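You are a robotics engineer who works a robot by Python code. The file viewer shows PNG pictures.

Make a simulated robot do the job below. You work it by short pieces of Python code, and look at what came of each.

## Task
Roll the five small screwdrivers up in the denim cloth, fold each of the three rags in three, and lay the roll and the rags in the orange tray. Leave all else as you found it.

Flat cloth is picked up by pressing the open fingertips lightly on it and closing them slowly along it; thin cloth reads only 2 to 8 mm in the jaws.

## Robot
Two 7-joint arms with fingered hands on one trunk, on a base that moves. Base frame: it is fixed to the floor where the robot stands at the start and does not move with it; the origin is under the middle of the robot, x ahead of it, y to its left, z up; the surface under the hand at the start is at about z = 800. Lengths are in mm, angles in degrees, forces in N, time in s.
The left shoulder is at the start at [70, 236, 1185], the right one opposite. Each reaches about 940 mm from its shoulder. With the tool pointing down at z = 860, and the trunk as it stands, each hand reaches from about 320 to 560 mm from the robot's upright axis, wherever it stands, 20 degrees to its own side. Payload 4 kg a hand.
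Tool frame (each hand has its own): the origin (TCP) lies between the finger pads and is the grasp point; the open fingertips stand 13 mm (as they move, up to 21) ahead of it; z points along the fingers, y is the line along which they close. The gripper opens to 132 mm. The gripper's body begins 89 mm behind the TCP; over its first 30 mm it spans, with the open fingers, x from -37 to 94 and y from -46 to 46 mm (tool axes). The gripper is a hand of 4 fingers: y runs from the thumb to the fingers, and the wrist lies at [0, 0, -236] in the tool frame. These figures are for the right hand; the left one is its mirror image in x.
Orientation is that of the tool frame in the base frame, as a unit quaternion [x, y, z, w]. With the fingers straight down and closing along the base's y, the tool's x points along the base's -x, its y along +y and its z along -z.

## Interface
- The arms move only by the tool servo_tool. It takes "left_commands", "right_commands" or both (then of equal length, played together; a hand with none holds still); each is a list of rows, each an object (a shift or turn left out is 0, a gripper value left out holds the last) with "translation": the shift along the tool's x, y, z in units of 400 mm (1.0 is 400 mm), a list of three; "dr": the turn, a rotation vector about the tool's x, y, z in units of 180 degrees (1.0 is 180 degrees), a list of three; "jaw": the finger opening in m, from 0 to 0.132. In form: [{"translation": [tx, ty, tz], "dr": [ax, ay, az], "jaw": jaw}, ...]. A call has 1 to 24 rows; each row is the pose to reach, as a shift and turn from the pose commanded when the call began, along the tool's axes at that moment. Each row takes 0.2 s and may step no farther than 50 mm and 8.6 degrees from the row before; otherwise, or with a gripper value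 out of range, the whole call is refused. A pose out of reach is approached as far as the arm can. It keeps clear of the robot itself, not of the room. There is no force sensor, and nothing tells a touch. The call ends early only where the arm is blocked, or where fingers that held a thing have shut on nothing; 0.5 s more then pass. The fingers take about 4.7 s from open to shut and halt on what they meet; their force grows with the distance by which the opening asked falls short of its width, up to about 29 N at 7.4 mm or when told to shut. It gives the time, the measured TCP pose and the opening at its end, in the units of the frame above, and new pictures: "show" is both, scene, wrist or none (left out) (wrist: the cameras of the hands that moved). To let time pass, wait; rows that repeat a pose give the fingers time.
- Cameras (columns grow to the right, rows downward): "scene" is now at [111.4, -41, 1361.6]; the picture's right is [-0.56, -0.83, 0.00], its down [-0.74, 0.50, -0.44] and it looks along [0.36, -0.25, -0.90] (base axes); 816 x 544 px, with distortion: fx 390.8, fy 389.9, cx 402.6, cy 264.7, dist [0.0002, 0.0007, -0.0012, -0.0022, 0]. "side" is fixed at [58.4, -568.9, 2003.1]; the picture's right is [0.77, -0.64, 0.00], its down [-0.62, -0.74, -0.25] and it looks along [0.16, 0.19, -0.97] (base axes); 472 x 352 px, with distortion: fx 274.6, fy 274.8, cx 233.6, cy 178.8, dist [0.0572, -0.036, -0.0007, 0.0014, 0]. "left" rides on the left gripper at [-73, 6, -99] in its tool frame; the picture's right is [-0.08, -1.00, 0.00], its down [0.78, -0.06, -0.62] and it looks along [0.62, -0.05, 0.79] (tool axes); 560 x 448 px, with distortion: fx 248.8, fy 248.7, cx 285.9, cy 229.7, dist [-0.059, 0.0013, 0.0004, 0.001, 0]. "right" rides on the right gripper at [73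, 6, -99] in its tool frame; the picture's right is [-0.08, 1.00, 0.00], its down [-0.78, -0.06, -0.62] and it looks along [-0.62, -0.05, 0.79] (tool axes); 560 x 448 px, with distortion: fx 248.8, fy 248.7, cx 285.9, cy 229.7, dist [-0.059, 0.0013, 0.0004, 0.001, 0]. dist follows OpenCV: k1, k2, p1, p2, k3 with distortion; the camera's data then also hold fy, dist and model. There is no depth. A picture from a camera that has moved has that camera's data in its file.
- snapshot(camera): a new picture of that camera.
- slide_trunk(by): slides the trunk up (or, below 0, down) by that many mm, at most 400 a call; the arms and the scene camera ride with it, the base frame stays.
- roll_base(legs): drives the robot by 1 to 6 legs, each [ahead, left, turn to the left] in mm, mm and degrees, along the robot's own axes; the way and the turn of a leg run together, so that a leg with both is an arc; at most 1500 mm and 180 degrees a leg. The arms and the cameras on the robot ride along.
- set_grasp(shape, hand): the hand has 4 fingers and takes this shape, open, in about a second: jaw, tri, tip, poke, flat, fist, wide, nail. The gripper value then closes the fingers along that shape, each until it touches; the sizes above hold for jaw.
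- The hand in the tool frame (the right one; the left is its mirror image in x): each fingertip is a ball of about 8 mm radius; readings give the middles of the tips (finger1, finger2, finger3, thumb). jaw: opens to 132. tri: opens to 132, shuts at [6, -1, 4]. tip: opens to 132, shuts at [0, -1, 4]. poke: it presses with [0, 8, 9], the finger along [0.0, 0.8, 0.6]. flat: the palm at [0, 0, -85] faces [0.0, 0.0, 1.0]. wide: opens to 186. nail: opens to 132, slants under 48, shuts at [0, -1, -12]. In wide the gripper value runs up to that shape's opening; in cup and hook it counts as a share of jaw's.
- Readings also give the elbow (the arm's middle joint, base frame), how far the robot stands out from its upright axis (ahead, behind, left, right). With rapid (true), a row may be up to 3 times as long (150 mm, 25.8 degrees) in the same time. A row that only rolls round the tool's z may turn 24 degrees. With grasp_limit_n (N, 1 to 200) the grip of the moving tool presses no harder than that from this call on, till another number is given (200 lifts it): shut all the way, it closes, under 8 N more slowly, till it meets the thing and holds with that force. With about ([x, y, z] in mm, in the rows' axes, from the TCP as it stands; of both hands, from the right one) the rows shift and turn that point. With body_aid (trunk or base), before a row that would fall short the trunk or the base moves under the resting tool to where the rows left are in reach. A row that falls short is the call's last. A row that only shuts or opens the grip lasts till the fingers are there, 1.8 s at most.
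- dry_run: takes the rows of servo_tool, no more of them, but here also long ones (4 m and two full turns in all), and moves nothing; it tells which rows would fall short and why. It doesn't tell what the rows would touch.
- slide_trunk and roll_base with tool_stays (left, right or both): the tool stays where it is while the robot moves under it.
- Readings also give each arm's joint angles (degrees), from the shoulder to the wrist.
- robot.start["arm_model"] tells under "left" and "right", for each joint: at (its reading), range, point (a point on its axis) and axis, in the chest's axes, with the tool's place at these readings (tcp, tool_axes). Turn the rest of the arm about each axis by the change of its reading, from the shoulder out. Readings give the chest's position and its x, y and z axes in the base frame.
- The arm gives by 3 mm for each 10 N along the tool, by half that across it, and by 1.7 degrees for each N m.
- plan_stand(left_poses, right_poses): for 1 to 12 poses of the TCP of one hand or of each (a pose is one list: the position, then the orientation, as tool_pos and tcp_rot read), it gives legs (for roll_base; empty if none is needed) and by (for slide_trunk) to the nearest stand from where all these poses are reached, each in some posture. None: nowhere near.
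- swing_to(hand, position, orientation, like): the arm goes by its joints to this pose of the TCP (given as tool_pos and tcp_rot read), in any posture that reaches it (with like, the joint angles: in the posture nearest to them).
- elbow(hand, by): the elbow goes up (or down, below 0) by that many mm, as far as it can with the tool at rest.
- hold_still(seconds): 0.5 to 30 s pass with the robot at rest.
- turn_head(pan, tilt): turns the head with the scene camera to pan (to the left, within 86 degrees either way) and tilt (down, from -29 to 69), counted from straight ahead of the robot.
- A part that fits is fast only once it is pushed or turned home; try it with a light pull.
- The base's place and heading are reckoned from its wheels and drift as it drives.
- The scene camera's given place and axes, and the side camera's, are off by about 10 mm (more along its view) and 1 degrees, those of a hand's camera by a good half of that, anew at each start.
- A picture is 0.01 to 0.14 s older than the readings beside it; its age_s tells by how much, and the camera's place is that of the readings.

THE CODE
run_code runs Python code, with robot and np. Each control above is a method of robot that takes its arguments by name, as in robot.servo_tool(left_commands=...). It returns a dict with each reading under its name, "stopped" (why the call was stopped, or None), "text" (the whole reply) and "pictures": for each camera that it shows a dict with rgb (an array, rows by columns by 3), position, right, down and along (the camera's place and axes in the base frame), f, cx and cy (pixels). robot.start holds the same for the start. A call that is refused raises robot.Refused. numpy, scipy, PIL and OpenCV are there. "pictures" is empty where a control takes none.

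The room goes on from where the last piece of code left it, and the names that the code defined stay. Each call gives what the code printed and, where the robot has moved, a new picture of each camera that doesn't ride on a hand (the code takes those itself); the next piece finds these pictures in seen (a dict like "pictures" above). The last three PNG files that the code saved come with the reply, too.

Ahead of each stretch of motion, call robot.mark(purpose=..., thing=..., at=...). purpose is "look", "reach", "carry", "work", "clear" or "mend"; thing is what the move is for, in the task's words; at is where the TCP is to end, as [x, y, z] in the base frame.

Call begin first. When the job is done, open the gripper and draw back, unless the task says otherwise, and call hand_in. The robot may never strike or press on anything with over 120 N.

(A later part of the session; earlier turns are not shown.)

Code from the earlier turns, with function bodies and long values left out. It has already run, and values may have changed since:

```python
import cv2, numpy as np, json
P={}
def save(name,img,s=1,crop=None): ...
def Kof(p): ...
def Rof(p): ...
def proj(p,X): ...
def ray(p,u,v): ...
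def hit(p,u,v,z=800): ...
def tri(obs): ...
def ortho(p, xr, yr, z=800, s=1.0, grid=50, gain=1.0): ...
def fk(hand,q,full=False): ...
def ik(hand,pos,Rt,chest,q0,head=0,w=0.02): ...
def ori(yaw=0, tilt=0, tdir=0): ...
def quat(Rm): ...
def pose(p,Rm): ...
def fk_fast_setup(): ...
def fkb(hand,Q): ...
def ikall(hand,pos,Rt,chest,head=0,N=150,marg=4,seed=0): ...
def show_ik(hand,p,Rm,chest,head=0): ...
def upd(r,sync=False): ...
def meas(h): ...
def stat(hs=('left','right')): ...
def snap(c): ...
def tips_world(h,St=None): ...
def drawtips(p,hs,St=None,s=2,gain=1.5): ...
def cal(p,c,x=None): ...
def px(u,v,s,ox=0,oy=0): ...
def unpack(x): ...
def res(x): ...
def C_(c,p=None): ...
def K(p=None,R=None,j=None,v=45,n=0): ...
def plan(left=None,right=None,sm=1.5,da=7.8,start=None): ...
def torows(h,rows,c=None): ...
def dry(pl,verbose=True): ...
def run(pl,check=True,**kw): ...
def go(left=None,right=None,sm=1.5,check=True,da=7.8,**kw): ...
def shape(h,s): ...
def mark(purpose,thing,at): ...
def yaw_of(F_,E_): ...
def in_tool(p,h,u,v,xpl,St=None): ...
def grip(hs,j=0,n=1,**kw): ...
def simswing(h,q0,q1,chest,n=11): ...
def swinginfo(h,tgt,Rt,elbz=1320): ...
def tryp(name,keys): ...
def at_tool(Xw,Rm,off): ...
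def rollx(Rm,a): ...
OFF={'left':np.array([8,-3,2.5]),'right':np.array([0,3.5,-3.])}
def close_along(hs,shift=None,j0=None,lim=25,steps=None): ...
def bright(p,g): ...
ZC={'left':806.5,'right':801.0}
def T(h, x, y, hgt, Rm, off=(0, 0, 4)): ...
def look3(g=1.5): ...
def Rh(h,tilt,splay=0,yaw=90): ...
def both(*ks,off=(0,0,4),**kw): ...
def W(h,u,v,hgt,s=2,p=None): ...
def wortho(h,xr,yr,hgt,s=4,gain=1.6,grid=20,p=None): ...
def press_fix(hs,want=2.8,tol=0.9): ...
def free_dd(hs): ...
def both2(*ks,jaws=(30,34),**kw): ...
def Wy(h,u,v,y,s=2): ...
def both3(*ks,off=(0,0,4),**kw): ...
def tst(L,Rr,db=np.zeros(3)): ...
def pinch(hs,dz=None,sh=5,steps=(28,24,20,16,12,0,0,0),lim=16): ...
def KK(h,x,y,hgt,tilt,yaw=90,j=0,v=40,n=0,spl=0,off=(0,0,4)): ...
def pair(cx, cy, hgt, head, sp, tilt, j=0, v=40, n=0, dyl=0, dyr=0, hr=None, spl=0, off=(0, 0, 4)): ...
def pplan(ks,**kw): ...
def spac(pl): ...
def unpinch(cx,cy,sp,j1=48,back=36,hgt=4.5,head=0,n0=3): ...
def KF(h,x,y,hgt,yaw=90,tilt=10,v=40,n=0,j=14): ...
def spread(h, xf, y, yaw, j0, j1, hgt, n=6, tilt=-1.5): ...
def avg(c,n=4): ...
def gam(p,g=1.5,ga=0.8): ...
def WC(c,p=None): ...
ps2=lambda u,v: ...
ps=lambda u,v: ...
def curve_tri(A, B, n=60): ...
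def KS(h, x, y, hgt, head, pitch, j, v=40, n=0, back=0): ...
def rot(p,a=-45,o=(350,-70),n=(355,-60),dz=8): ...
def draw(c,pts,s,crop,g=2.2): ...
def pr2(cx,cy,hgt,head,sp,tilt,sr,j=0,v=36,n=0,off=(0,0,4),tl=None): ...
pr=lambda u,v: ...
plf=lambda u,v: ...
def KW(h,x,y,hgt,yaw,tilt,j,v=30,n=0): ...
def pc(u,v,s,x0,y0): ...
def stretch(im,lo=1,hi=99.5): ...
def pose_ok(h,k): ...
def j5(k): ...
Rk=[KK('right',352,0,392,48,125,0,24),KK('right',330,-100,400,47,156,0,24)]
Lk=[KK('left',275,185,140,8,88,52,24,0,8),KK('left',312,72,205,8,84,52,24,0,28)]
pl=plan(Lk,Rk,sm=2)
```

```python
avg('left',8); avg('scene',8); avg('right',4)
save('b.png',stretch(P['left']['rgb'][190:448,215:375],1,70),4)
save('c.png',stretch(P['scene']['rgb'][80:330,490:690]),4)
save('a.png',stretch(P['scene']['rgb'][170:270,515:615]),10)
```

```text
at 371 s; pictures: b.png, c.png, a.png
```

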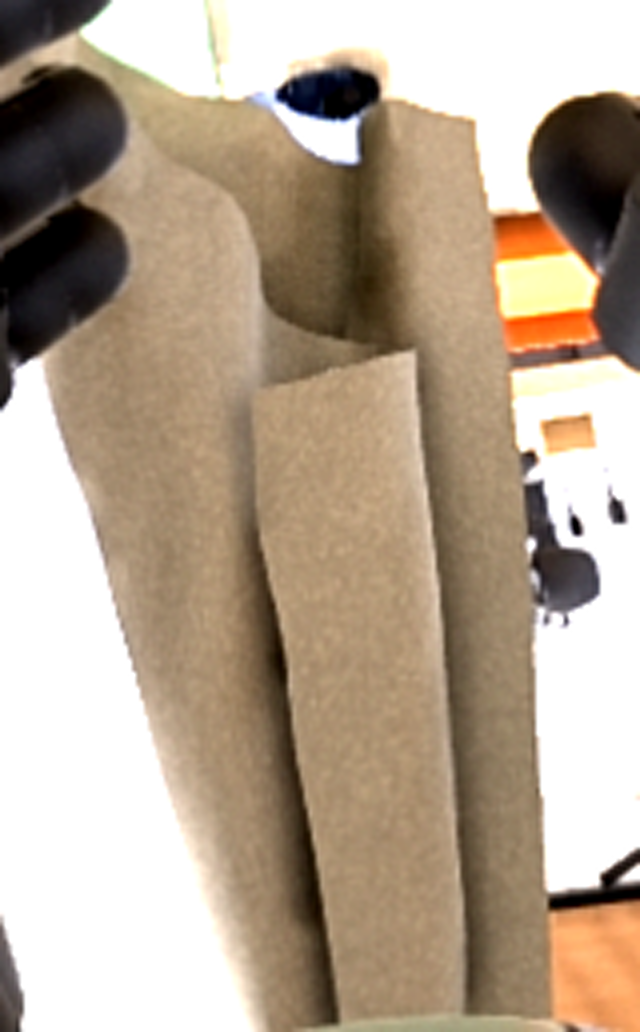

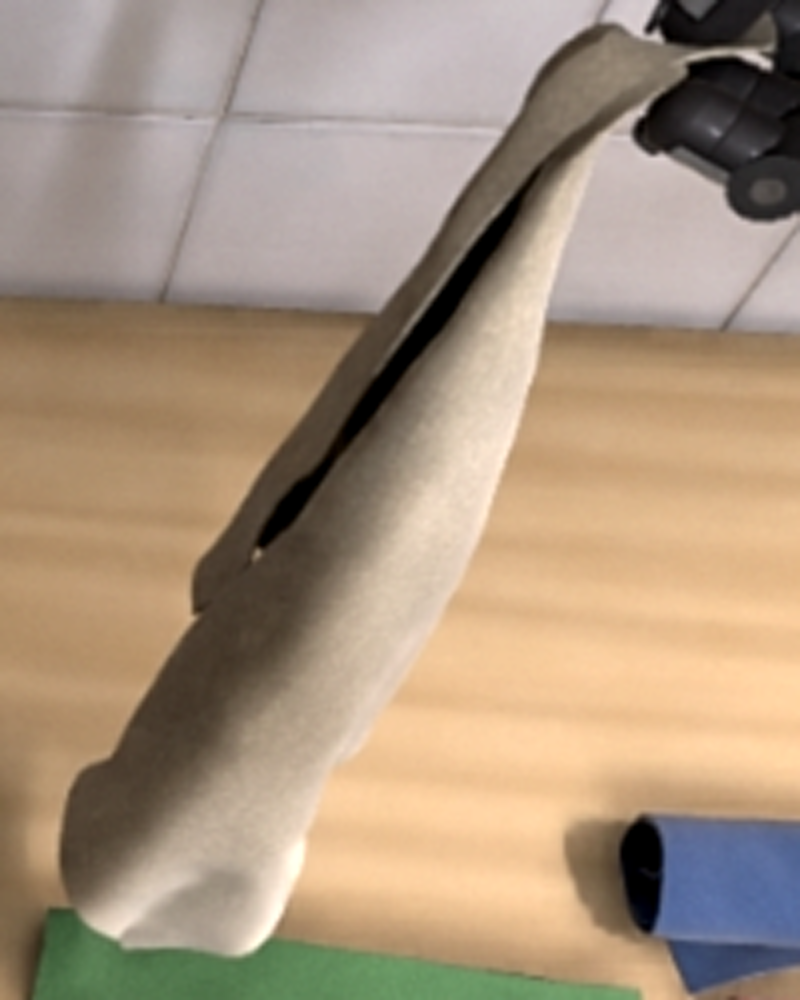

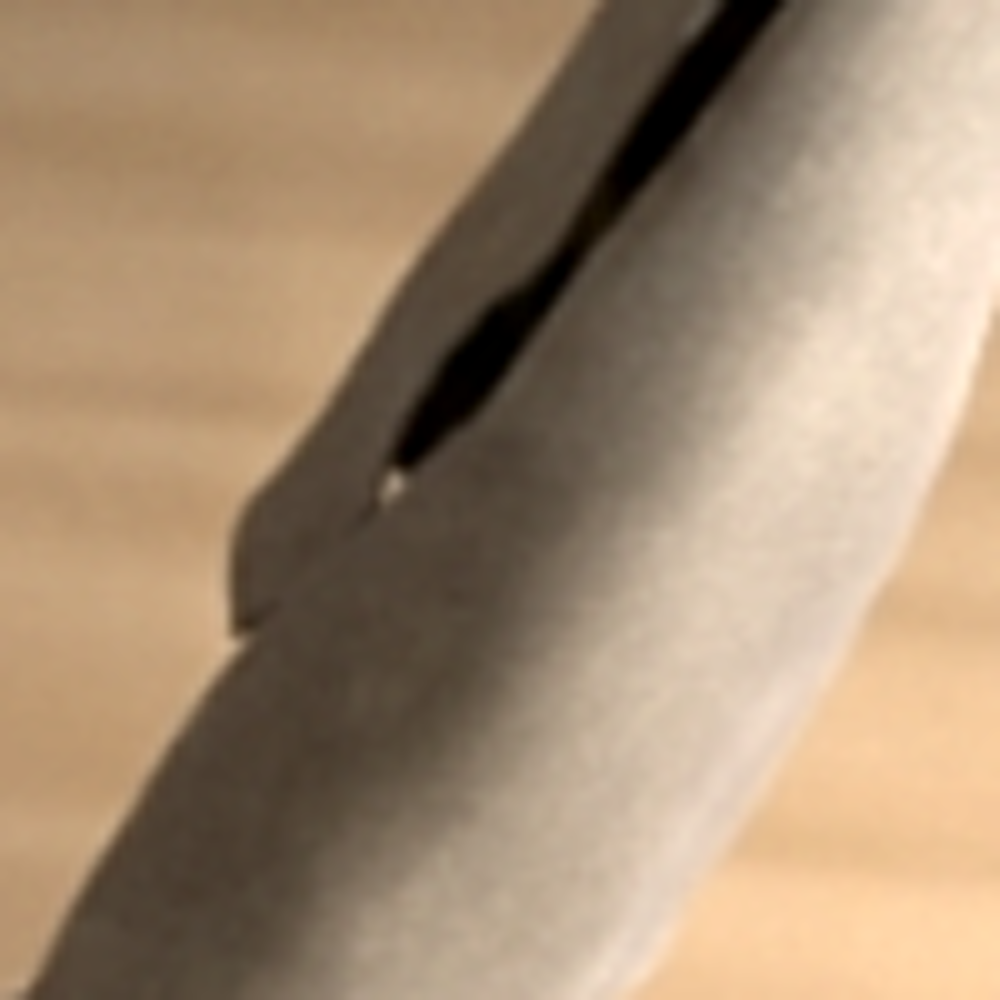

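```python
sc=C_('scene'); rc=WC('right'); lc=WC('left')
Lx=lambda u,v:(lc,*pc(u,v,4,215,190)); Sx=lambda u,v:(sc,*pc(u,v,10,515,170))
print('B?',tri([Lx(253,393),Sx(237,632)]),'alt',tri([Lx(253,393),Sx(240,520)]))
print('fold?',tri([Lx(415,350),Sx(240,520)]),'alt',tri([Lx(415,350),Sx(237,632)]))
print('D',tri([Lx(473,120),(rc,*pc(910,147,2,0,0))]))
print('bulge',tri([Lx(235,205),(sc,*pc(75,775,4,490,80))]))
print('inner',tri([Lx(357,160),(rc,*pc(915,200,2,0,0))]))
# epipolar lines of left points in the scene picture
im=stretch(P['scene']['rgb'][170:330,495:625]); im=cv2.resize(im,None,fx=7,fy=7,interpolation=cv2.INTER_CUBIC)
for (u,v),col in zip([(253,393),(415,350),(265,305),(235,205),(270,620),(440,620),(335,1000)],[(255,0,0),(0,255,0),(0,0,255),(255,0,255),(255,255,0),(0,255,255),(255,128,0)]):
    p_,a,b=Lx(u,v); d=ray(lc,a,b)
    ys=np.arange(20,-101,-20); X=np.array([lc['position']+d*(y-lc['position'][1])/d[1] for y in ys]); uv=proj(sc,X)
    q=((uv-[495,170]+.5)*7).round().astype(int)
    for i in range(len(q)):
        cv2.circle(im,tuple(int(t) for t in q[i]),3,col,-1); cv2.putText(im,str(ys[i]),(int(q[i,0])+3,int(q[i,1])-3),0,0.4,col,1)
    print((u,v),X[2].round(),X[3].round(),X[4].round())
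save('a.png',im)
```

```text
B? (array([ 295.4,  -39.9, 1021.2]), array([3.1, 3.1])) alt (array([ 300.5,  -36.9, 1026.4]), array([9.8, 9.8]))
fold? (array([ 329.4,  -45.6, 1010.8]), array([2.8, 2.8])) alt (array([ 323.9,  -47.8, 1005.9]), array([10.1, 10.1]))
D (array([368.5, -89.6, 935.7]), array([3.1, 3.1]))
bulge (array([282.1, -20.1, 971.3]), array([14.9, 14.9]))
inner (array([336.5, -90.3, 943.3]), array([8.1, 8.1]))
(253, 393) [ 294.  -20. 1023.] [ 293.  -40. 1019.] [ 292.  -60. 1015.]
(415, 350) [ 329.  -20. 1018.] [ 331.  -40. 1014.] [ 333.  -60. 1010.]
(265, 305) [ 299.  -20. 1004.] [298. -40. 999.] [297. -60. 994.]
(235, 205) [294. -20. 981.] [293. -40. 973.] [292. -60. 965.]
(270, 620) [ 293.  -20. 1066.] [ 292.  -40. 1067.] [ 291.  -60. 1067.]
(440, 620) [ 325.  -20. 1070.] [ 327.  -40. 1071.] [ 329.  -60. 1072.]
(335, 1000) [ 298.  -20. 1129.] [ 297.  -40. 1135.] [ 296.  -60. 1142.]
at 371 s; pictures: a.png
```

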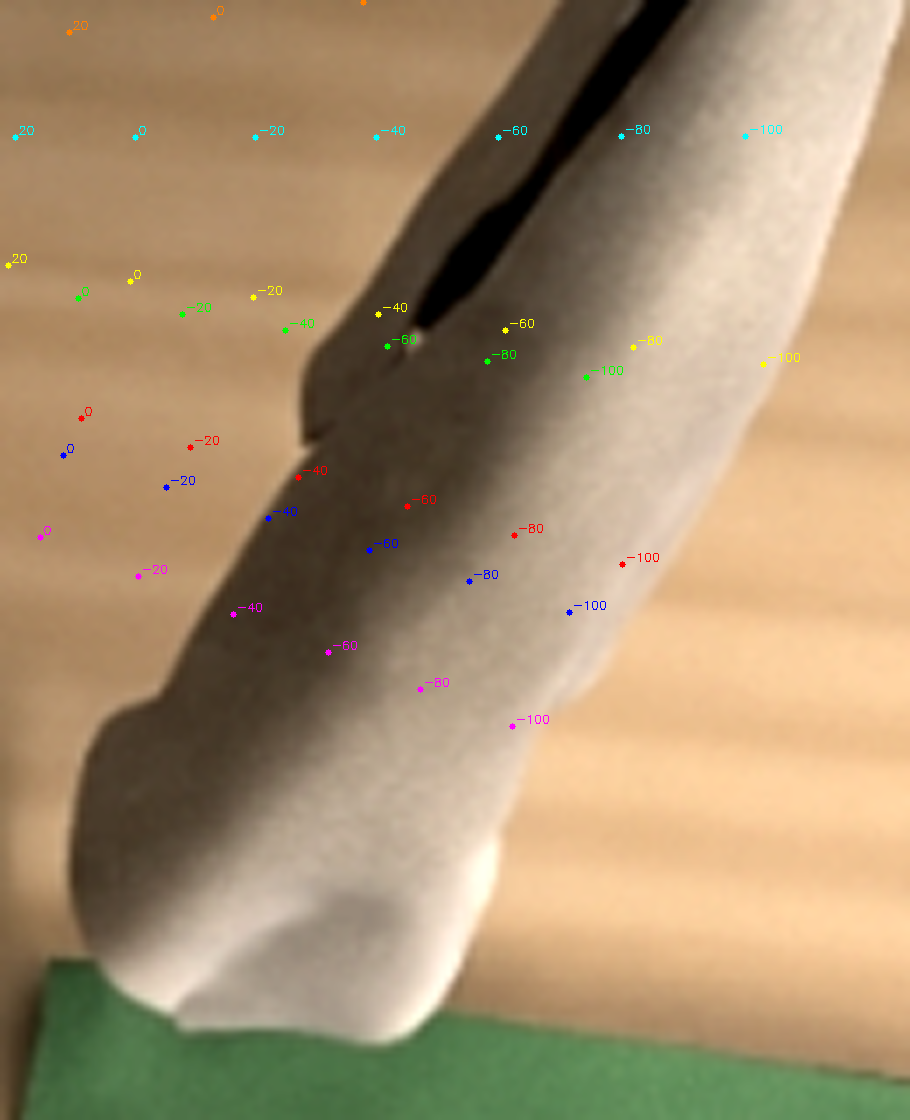

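```python
lc_prev=dict(lc); 
kf=KK('left',318,-51,228,28,48,40,12,0,30)
kp=KK('left',346,-16,232,28,48,40,18,0,30)
km=KK('left',335,35,222,18,66,40,22,0,29)
print(j5(km),j5(kp),j5(kf)); print(kf['R'].round(2)); pose_ok('left',kp)
pl=plan([km,kp,kf],None,sm=1.5); print(dry(pl))
pl=plan([km,kp],None,sm=1.5)
mark('reach','beige rag: second corner',[346,-16,1036])
try: run(pl)
except RuntimeError as e: print(e)
stat(); look3(1.5)
```

```text
[ 327.  208. 1294.] [ 364.  186. 1283.] [ 336.  151. 1279.]
[[-0.75 -0.66 -0.03]
 [-0.49  0.59 -0.64]
 [ 0.44 -0.47 -0.76]]
left [ 353.80416441  -16.72550512 1041.85481307] 47 margin 38 [100.  29. -97. 106. -45.  17. -54.] elb [ 243.  446. 1300.] elb z 1160..1452
True
left pos [ 353.7  -18.2 1041.4] d [-0.1 -1.5 -0.5] dang 0.2 open 39.9 q [ 112.   26. -114.  108.  -29.   20.  -47.] elb [ 230.  435. 1359.]
right pos [ 328.3 -100.8 1203.7] d [-0.5 -1.6 -0. ] dang 0.4 open 4.2 q [ 139.   75. -110.  128.  -51.   30.  -82.] elb [  17. -494. 1329.]
t 372.8 stopped None base [-143.8, 66.3, 0.2] chest [-138.0, 67.2, 1246.7]
at 373 s; pictures: scene, side, a.png, b.png
```

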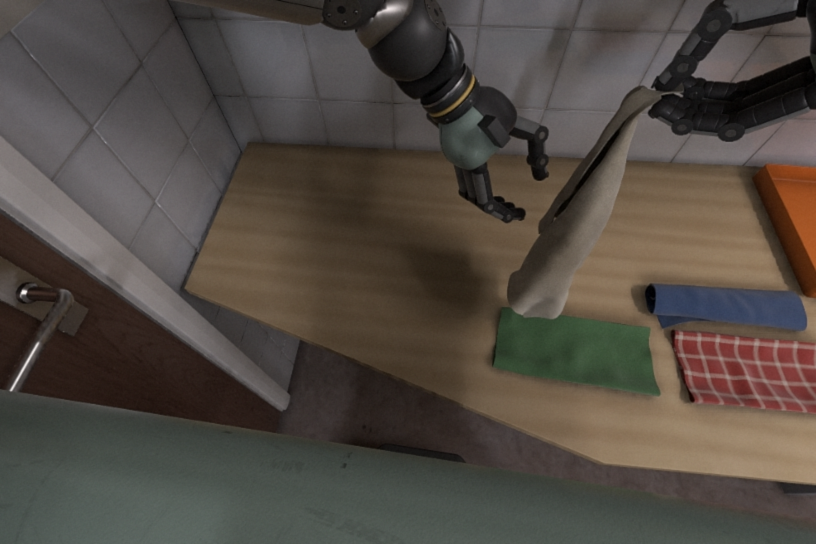

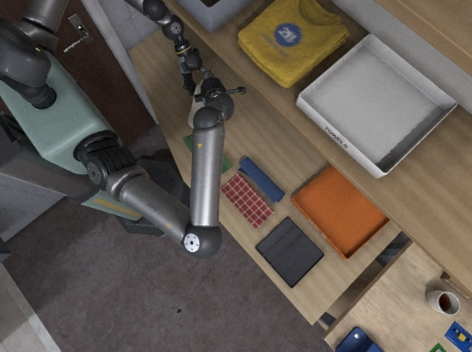

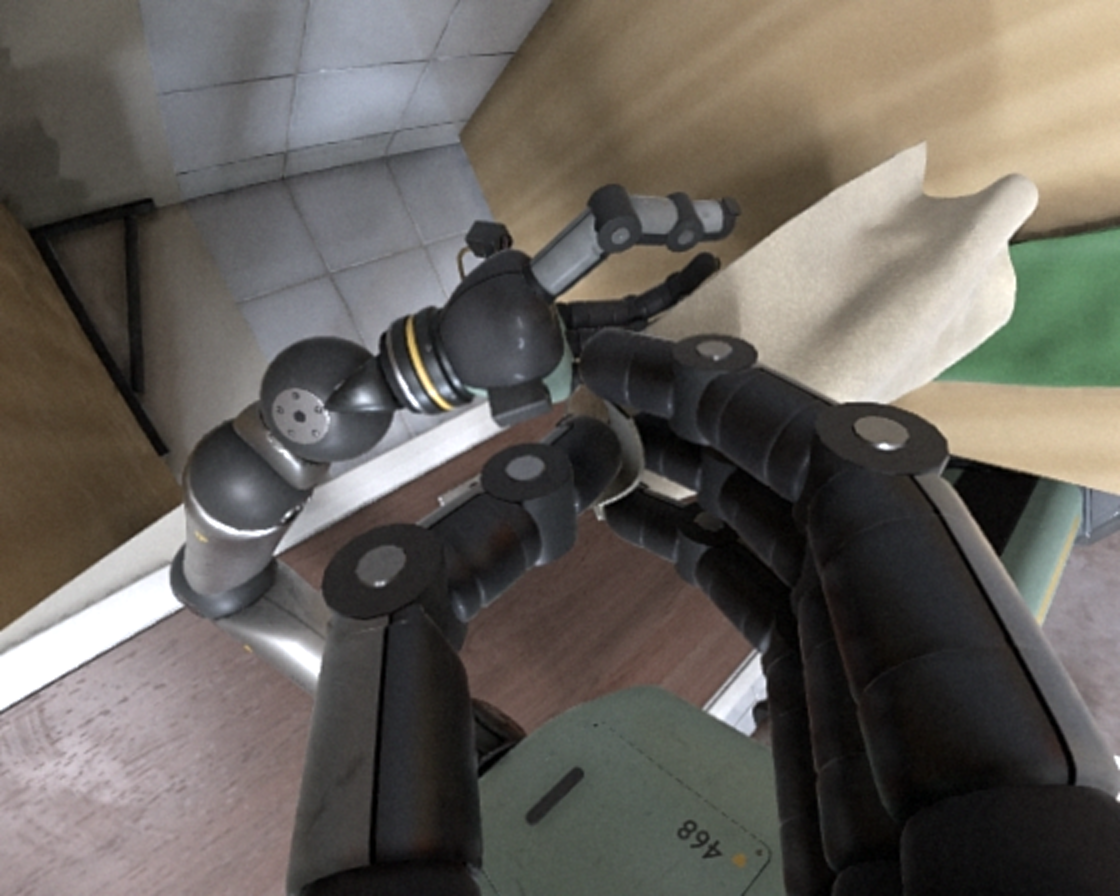

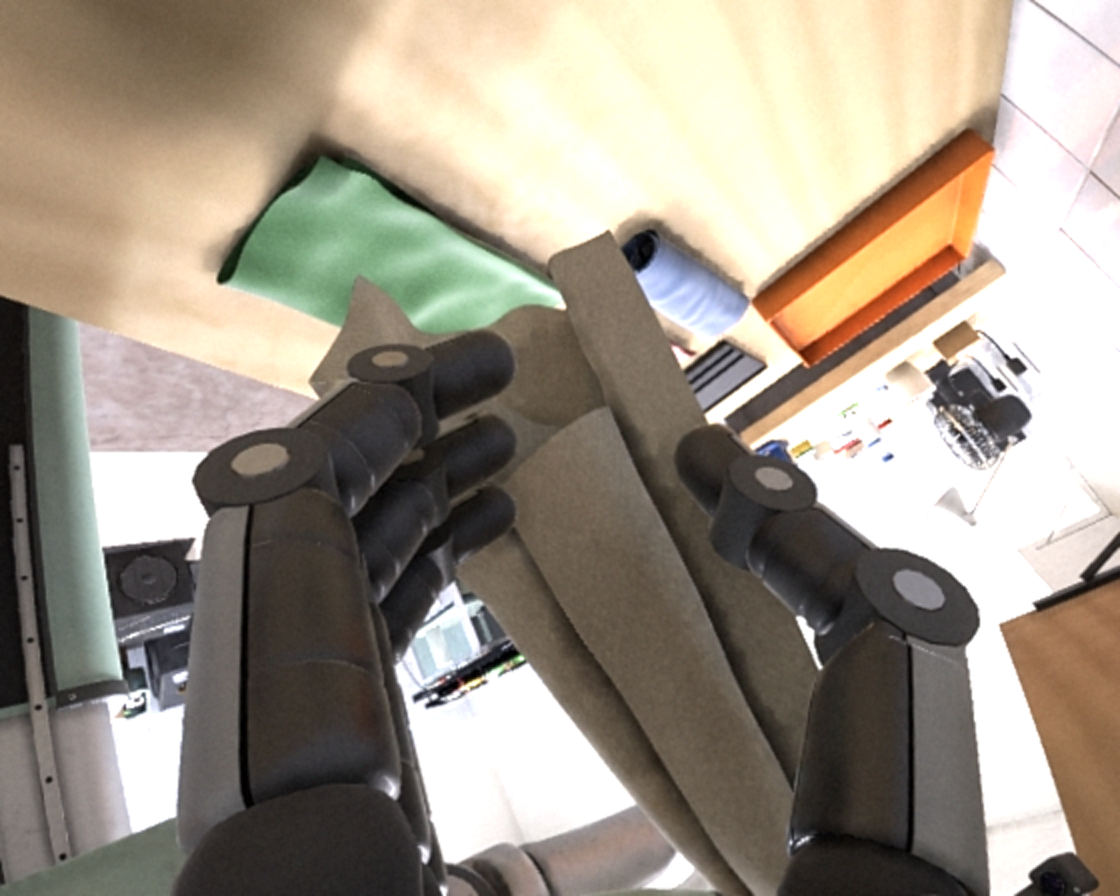

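```python
avg('left',8); lc=WC('left')
save('b.png',stretch(P['left']['rgb'][130:330,220:380],1,80),5)
Lo=lambda u,v:(lc_prev,*pc(u,v,4,215,190)); Ln=lambda u,v:(lc,*pc(u,v,2,0,0))
print('fold',tri([Lo(415,350),Ln(608,407)]))
print('B',tri([Lo(253,393),Ln(503,486)]))
print('D',tri([Lo(473,120),Ln(609,231)]))
print('C',tri([Lo(75,38),Ln(360,277)]))
def tipsw(h): return tips_world(h)-[OFF[h][0],OFF[h][1],ZC[h]-804]
print(tipsw('left').round())
```

```text
fold (array([ 334.2,  -69. , 1007.5]), array([0.3, 0.3]))
B (array([ 293.1,  -44.7, 1017.1]), array([1.2, 1.2]))
D (array([366.1, -91.2, 934.4]), array([0.6, 0.6]))
C (array([265.4, -39.1, 907.7]), array([16., 16.]))
[[ 344.    9. 1012.]
 [ 327.   -2. 1021.]
 [ 309.  -13. 1032.]
 [ 366.  -35. 1050.]]
at 373 s; pictures: b.png
```

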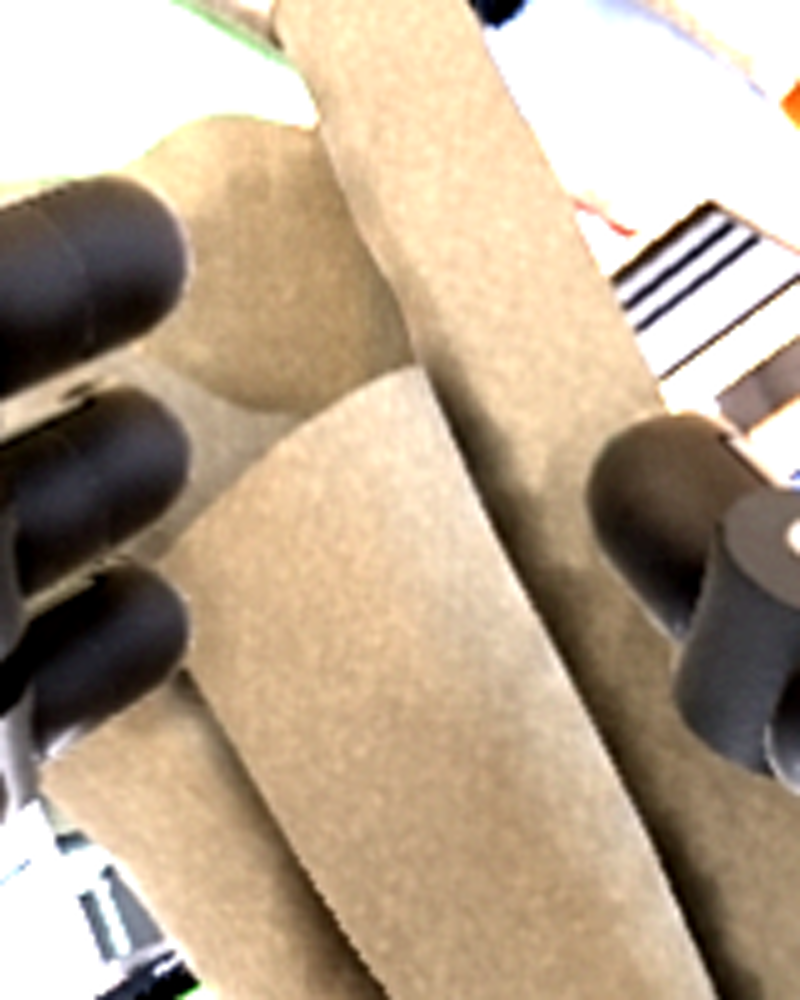

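```python
k1=KK('left',348,-36,226,28,30,44,14,0,29)
k2=KK('left',311,-58,226,28,30,44,10,0,29)
print(j5(k1),j5(k2))
pl=plan([k1,k2],None,sm=1.2); print(len(pl['left']),dry(pl))
mark('reach','beige rag: second corner',[311,-58,1030])
try: run(pl)
except RuntimeError as e: print(e)
stat(); look3(1.5); print(tipsw('left').round())
save('c.png',stretch(P['scene']['rgb'][100:330,470:690]),4)
```

```text
[ 424.  151. 1279.] [ 387.  129. 1279.]
8 True
left pos [ 319.2  -60.3 1035.2] d [-0.3 -1.4 -0.7] dang 0.4 open 43.3 q [ 113.   17. -115.  101.  -28.   31.  -58.] elb [ 246.  380. 1365.]
right pos [ 328.6 -101.1 1203.5] d [-0.2 -1.9 -0.2] dang 0.3 open 4.2 q [ 139.   75. -110.  128.  -52.   30.  -82.] elb [  18. -494. 1328.]
t 374.6 stopped None base [-143.8, 66.3, 0.2] chest [-138.1, 66.7, 1245.9]
[[ 317.  -32. 1005.]
 [ 297.  -38. 1015.]
 [ 277.  -43. 1025.]
 [ 324.  -85. 1044.]]
at 376 s; pictures: scene, side, a.png, b.png, c.png
```

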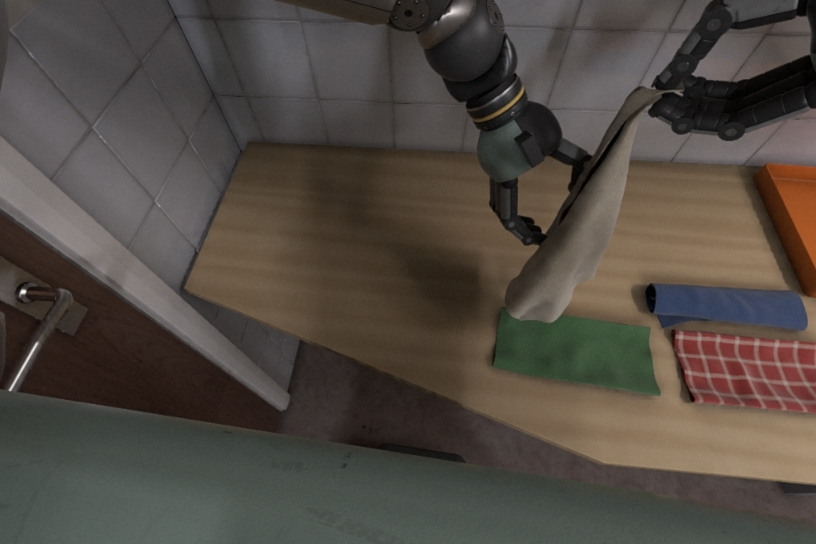

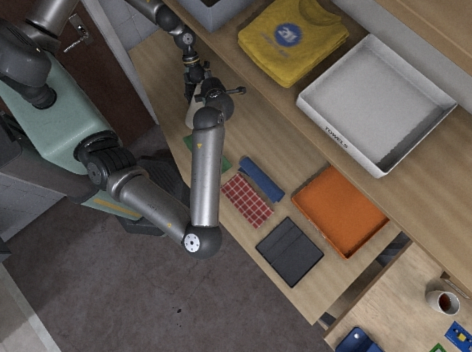

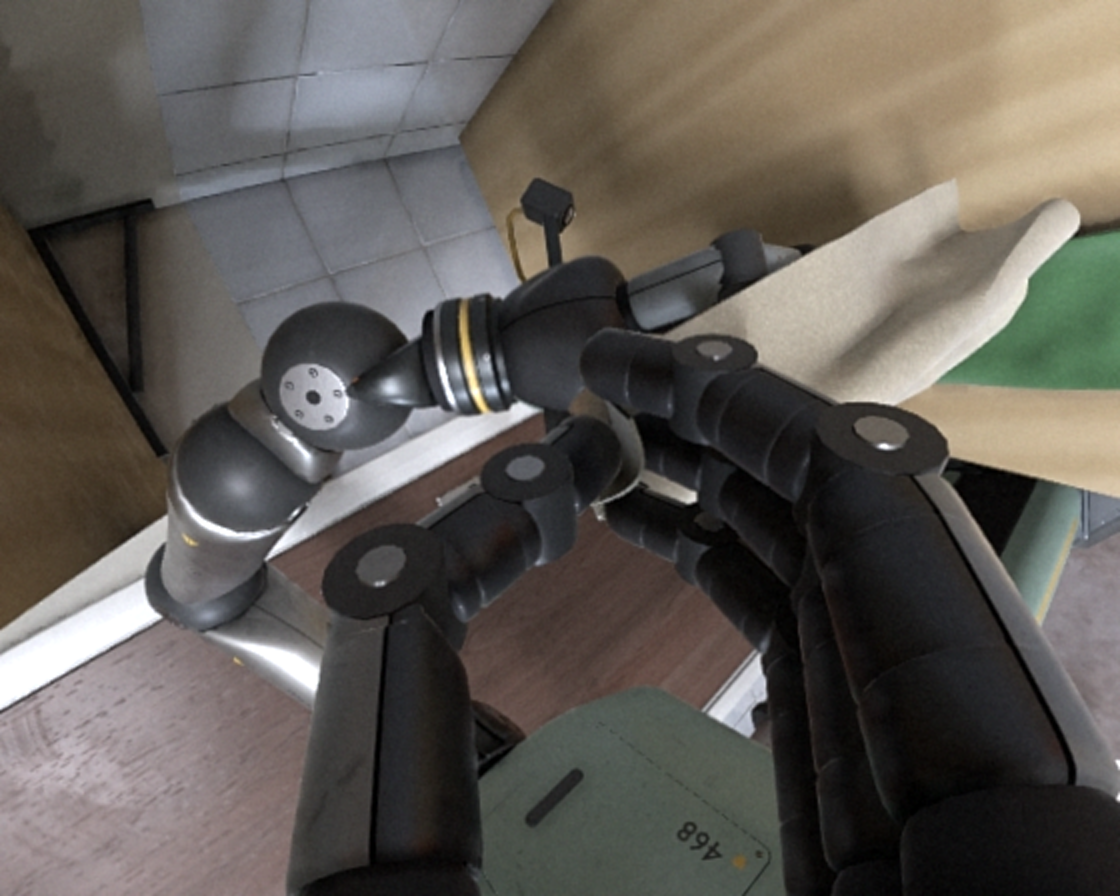

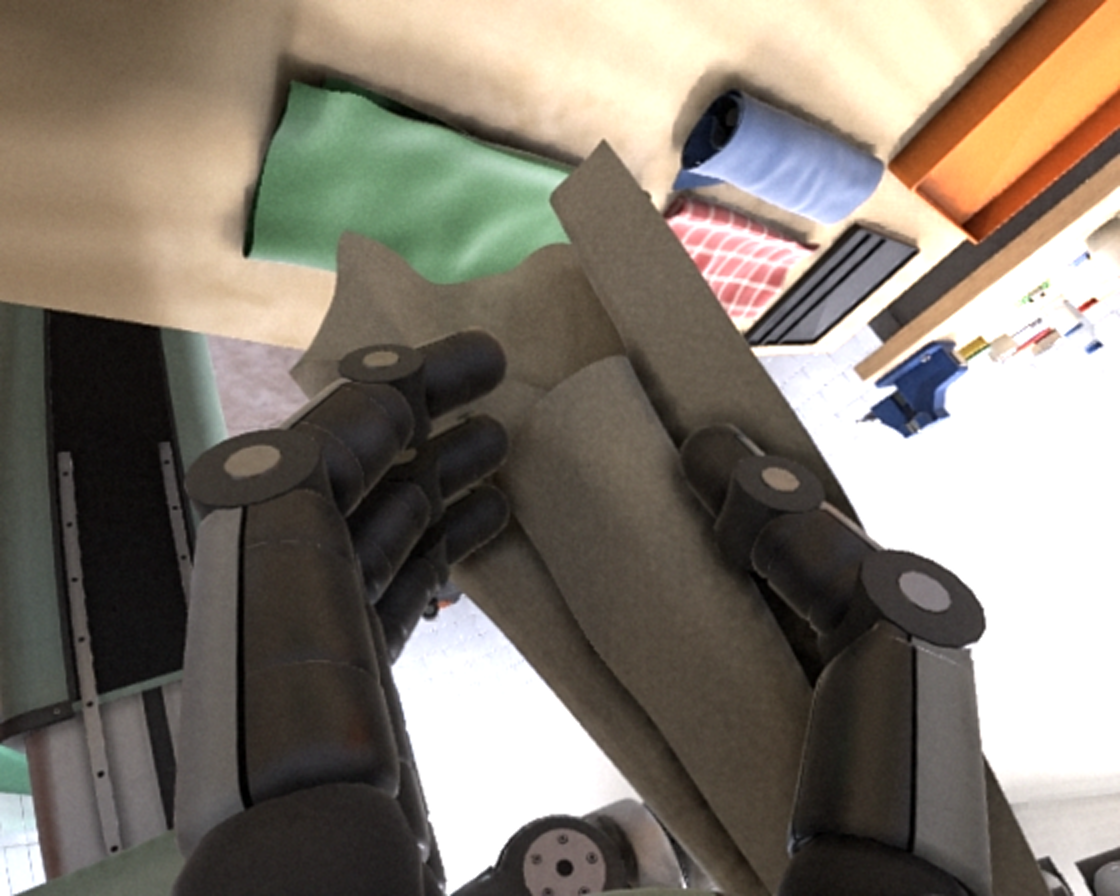

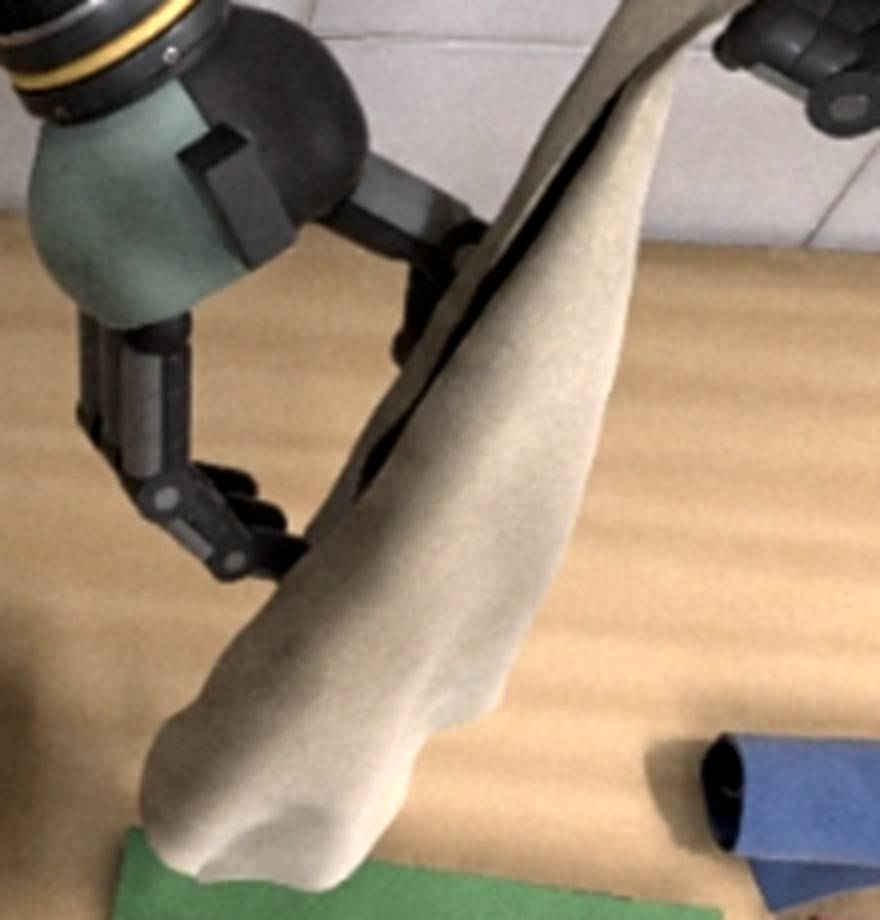

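```python
avg('left',8); avg('right',4); avg('scene',4); lc=WC('left'); rc=WC('right'); sc=C_('scene')
Ln=lambda u,v:(lc,*pc(u,v,2,0,0))
print('D',tri([Ln(604,140),(rc,*pc(954,179,2,0,0))]))
for z in(1003,1007,1011): print('fold',hit(lc,*pc(625,356,2,0,0),z).round(1))
for z in(1013,1017,1021): print('B',hit(lc,*pc(520,420,2,0,0),z).round(1),hit(lc,*pc(505,460,2,0,0),z).round(1))
save('b.png',stretch(P['left']['rgb'][150:330,220:400],1,85),6)
```

```text
D (array([ 346.7, -104.7,  928.4]), array([3.1, 3.1]))
fold [ 316.6  -85.2 1003. ]
fold [ 321.2  -78.6 1007. ]
fold [ 325.8  -72.  1011. ]
B [ 302.9  -48.7 1013. ] [ 281.3  -54.3 1013. ]
B [ 309.2  -43.5 1017. ] [ 289.1  -48.6 1017. ]
B [ 315.6  -38.3 1021. ] [ 296.9  -43.  1021. ]
at 376 s; pictures: b.png
```

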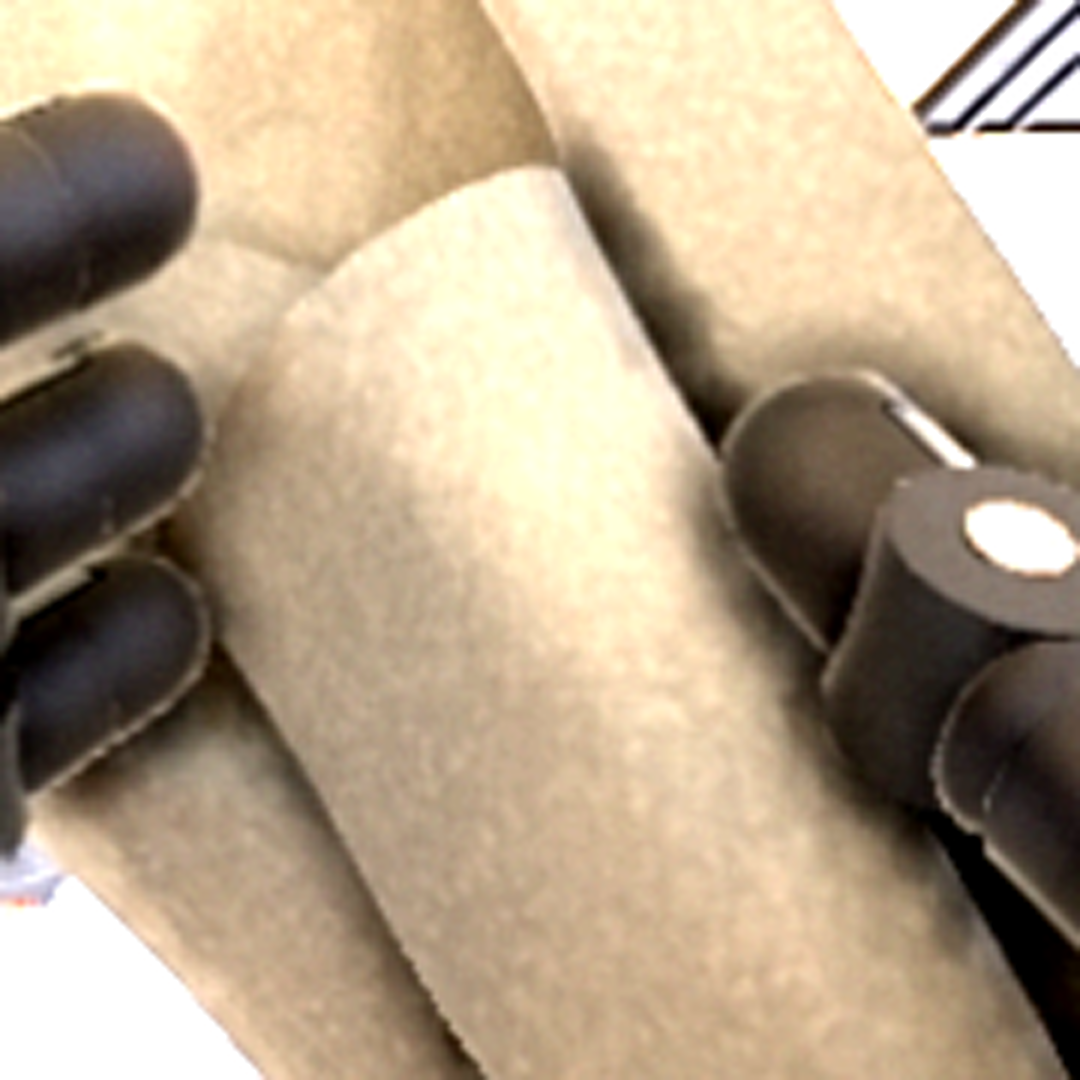

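```python
rows=[]
steps=(38,32,26,20,15,12,0,0,0)
for i,jj in enumerate(steps):
    f=min(1,(i+1)/6); k=KK('left',311-4*f,-58-5*f,226+1*f,28,30-8*f,jj,10,0,29); rows.append((k['p'],k['R'],jj))
mark('work','beige rag: pinch the second corner',[307,-63,1031])
try: run({'left':rows},grasp_limit_n=14)
except RuntimeError as e: print(e)
stat(); look3(1.5)
save('c.png',stretch(P['scene']['rgb'][100:330,470:690]),4)
```

```text
left pos [ 315.5  -65.5 1035.9] d [-0.4 -1.4 -1. ] dang 0.3 open 5.7 q [ 113.   14. -116.   97.  -27.   38.  -64.] elb [ 249.  362. 1367.]
right pos [ 328.6 -101.  1203.4] d [-0.2 -1.8 -0.3] dang 0.3 open 3.8 q [ 139.   75. -110.  128.  -52.   30.  -82.] elb [  18. -494. 1328.]
t 378.2 stopped None base [-143.8, 66.3, 0.2] chest [-138.0, 66.7, 1245.9]
at 379 s; pictures: scene, side, a.png, b.png, c.png
```

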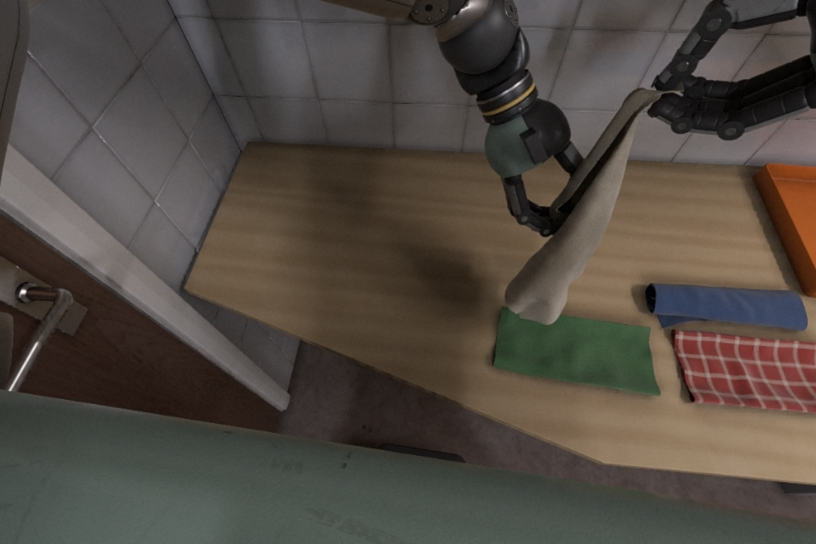

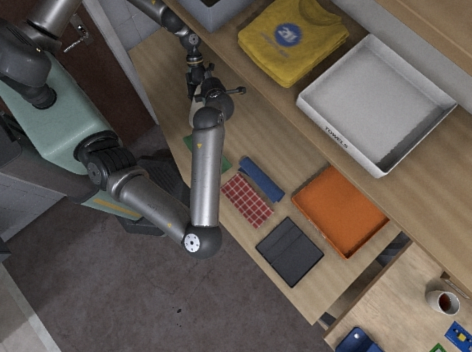

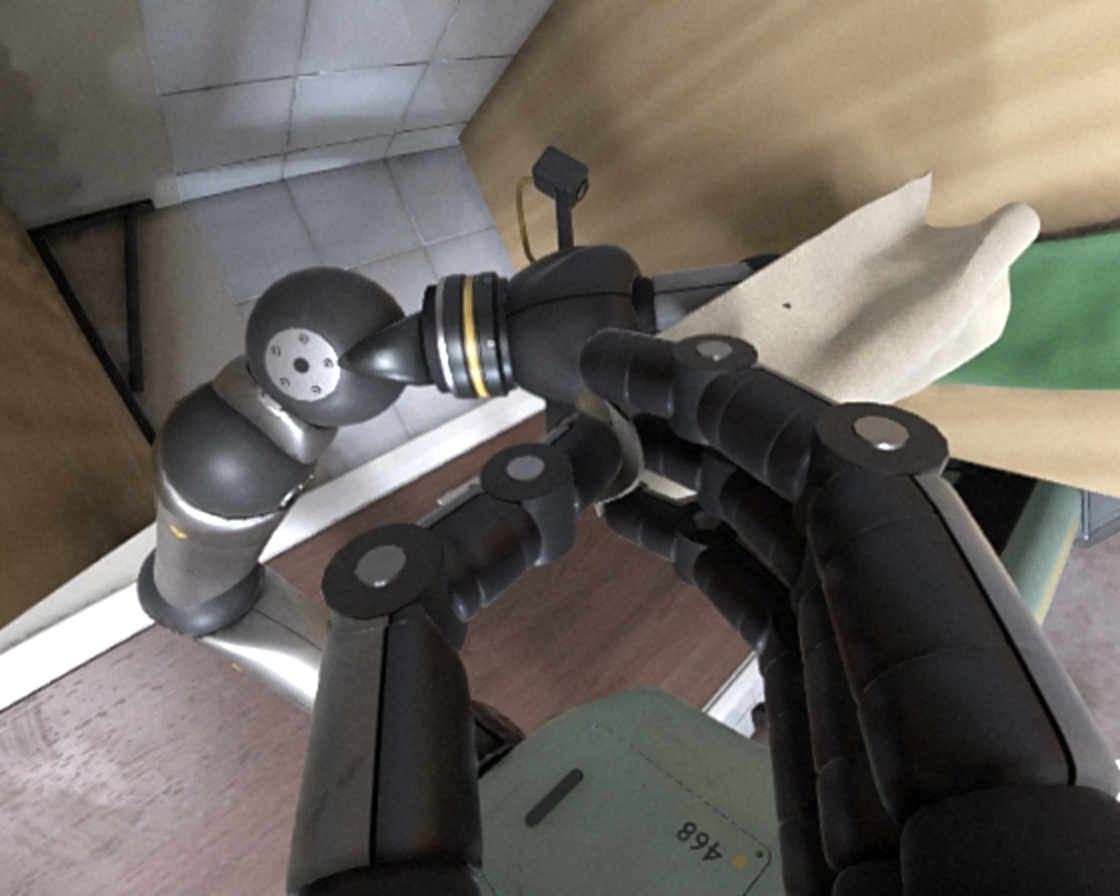

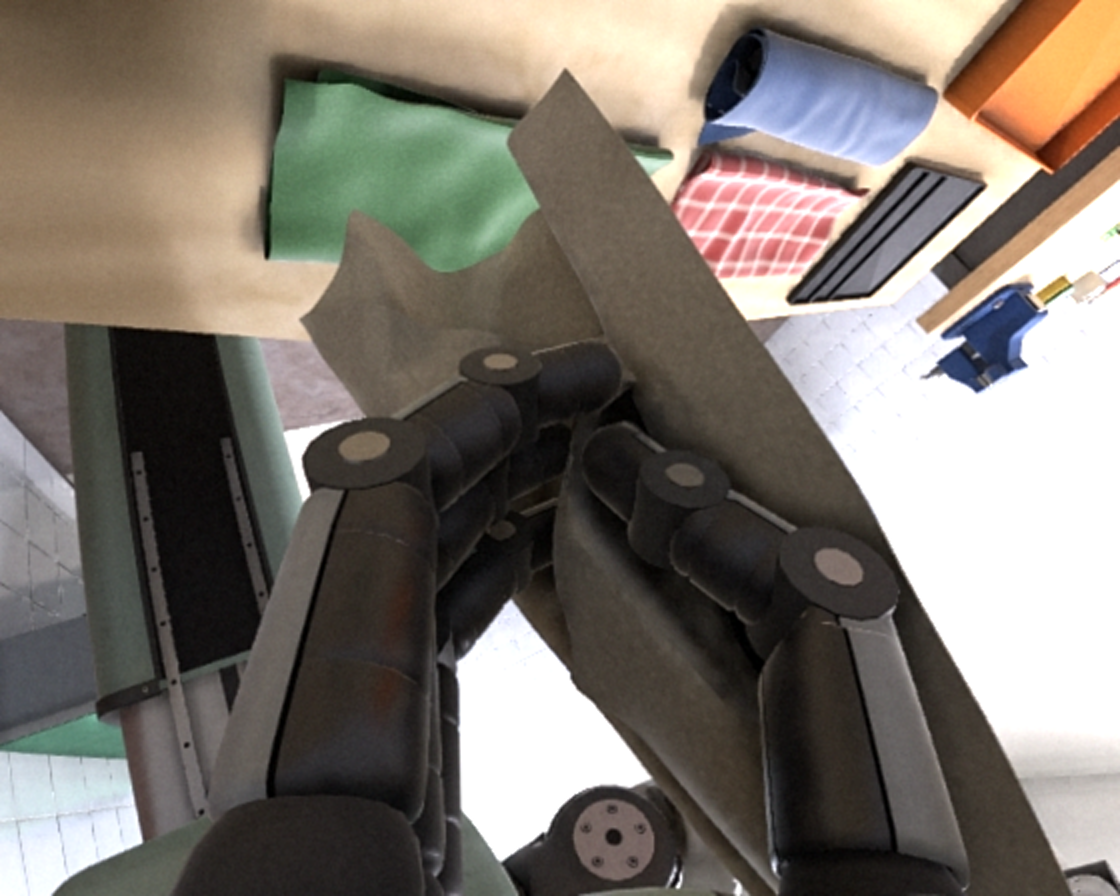

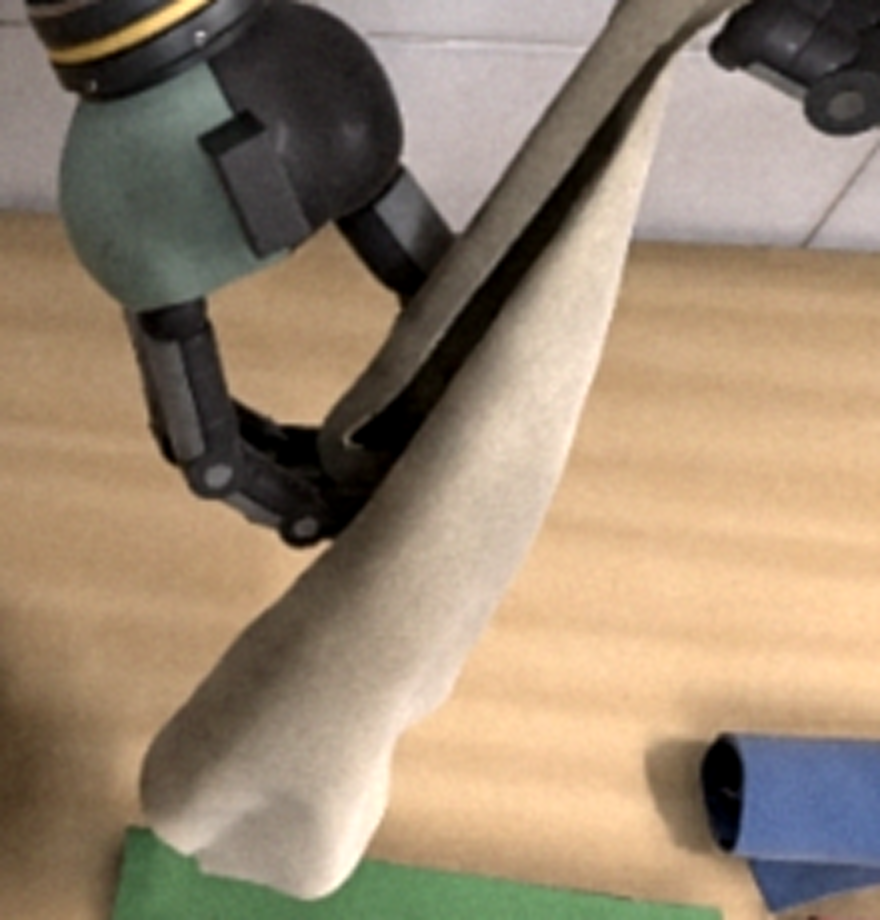

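```python
Lk=[KK('left',312,-20,250,26,40,0,20,0,24),KK('left',320,60,285,24,65,0,24,0,12),KK('left',330,182,312,20,90,0,24,0,0)]
Rk=[KK('right',330,-92,402,44,146,0,20),KK('right',330,-55,388,34,120,0,24),KK('right',330,2,335,20,90,0,24)]
pl=plan(Lk,Rk,sm=1.5); print(len(pl['left']),spac(pl),dry(pl)); print([j5(k) for k in Lk+Rk])
mark('work','beige rag: spread it between the hands',[330,92,1130])
try: run(pl)
except RuntimeError as e: print(e)
stat(); look3(1.5)
save('c.png',stretch(P['scene']['rgb'][40:330,280:600]),3.5)
```

```text
14 [177, 174, 171, 167, 163, 159, 157, 156, 156, 159, 164, 171, 178, 181] True
[array([ 337.,  158., 1319.]), array([ 241.,  170., 1377.]), array([ 229.,  179., 1419.]), array([ 206., -272., 1432.]), array([ 176., -141., 1453.]), array([ 221.,    6., 1436.])]
left pos [ 336.2  178.1 1122.4] d [-0.1 -0.6 -0.2] dang 0.3 open 0.0 q [ 141.   28. -114.  126.  -67.   17.    6.] elb [ 137.  443. 1488.]
right pos [ 328.     4.1 1139.6] d [-0.6 -1.4 -0.2] dang 0.3 open 3.4 q [ 140.   23. -108.  123.  -70.   19.   10.] elb [ 151. -271. 1495.]
t 382.7 stopped None base [-143.8, 66.3, 0.2] chest [-138.5, 68.6, 1246.4]
at 384 s; pictures: scene, side, a.png, b.png, c.png
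```

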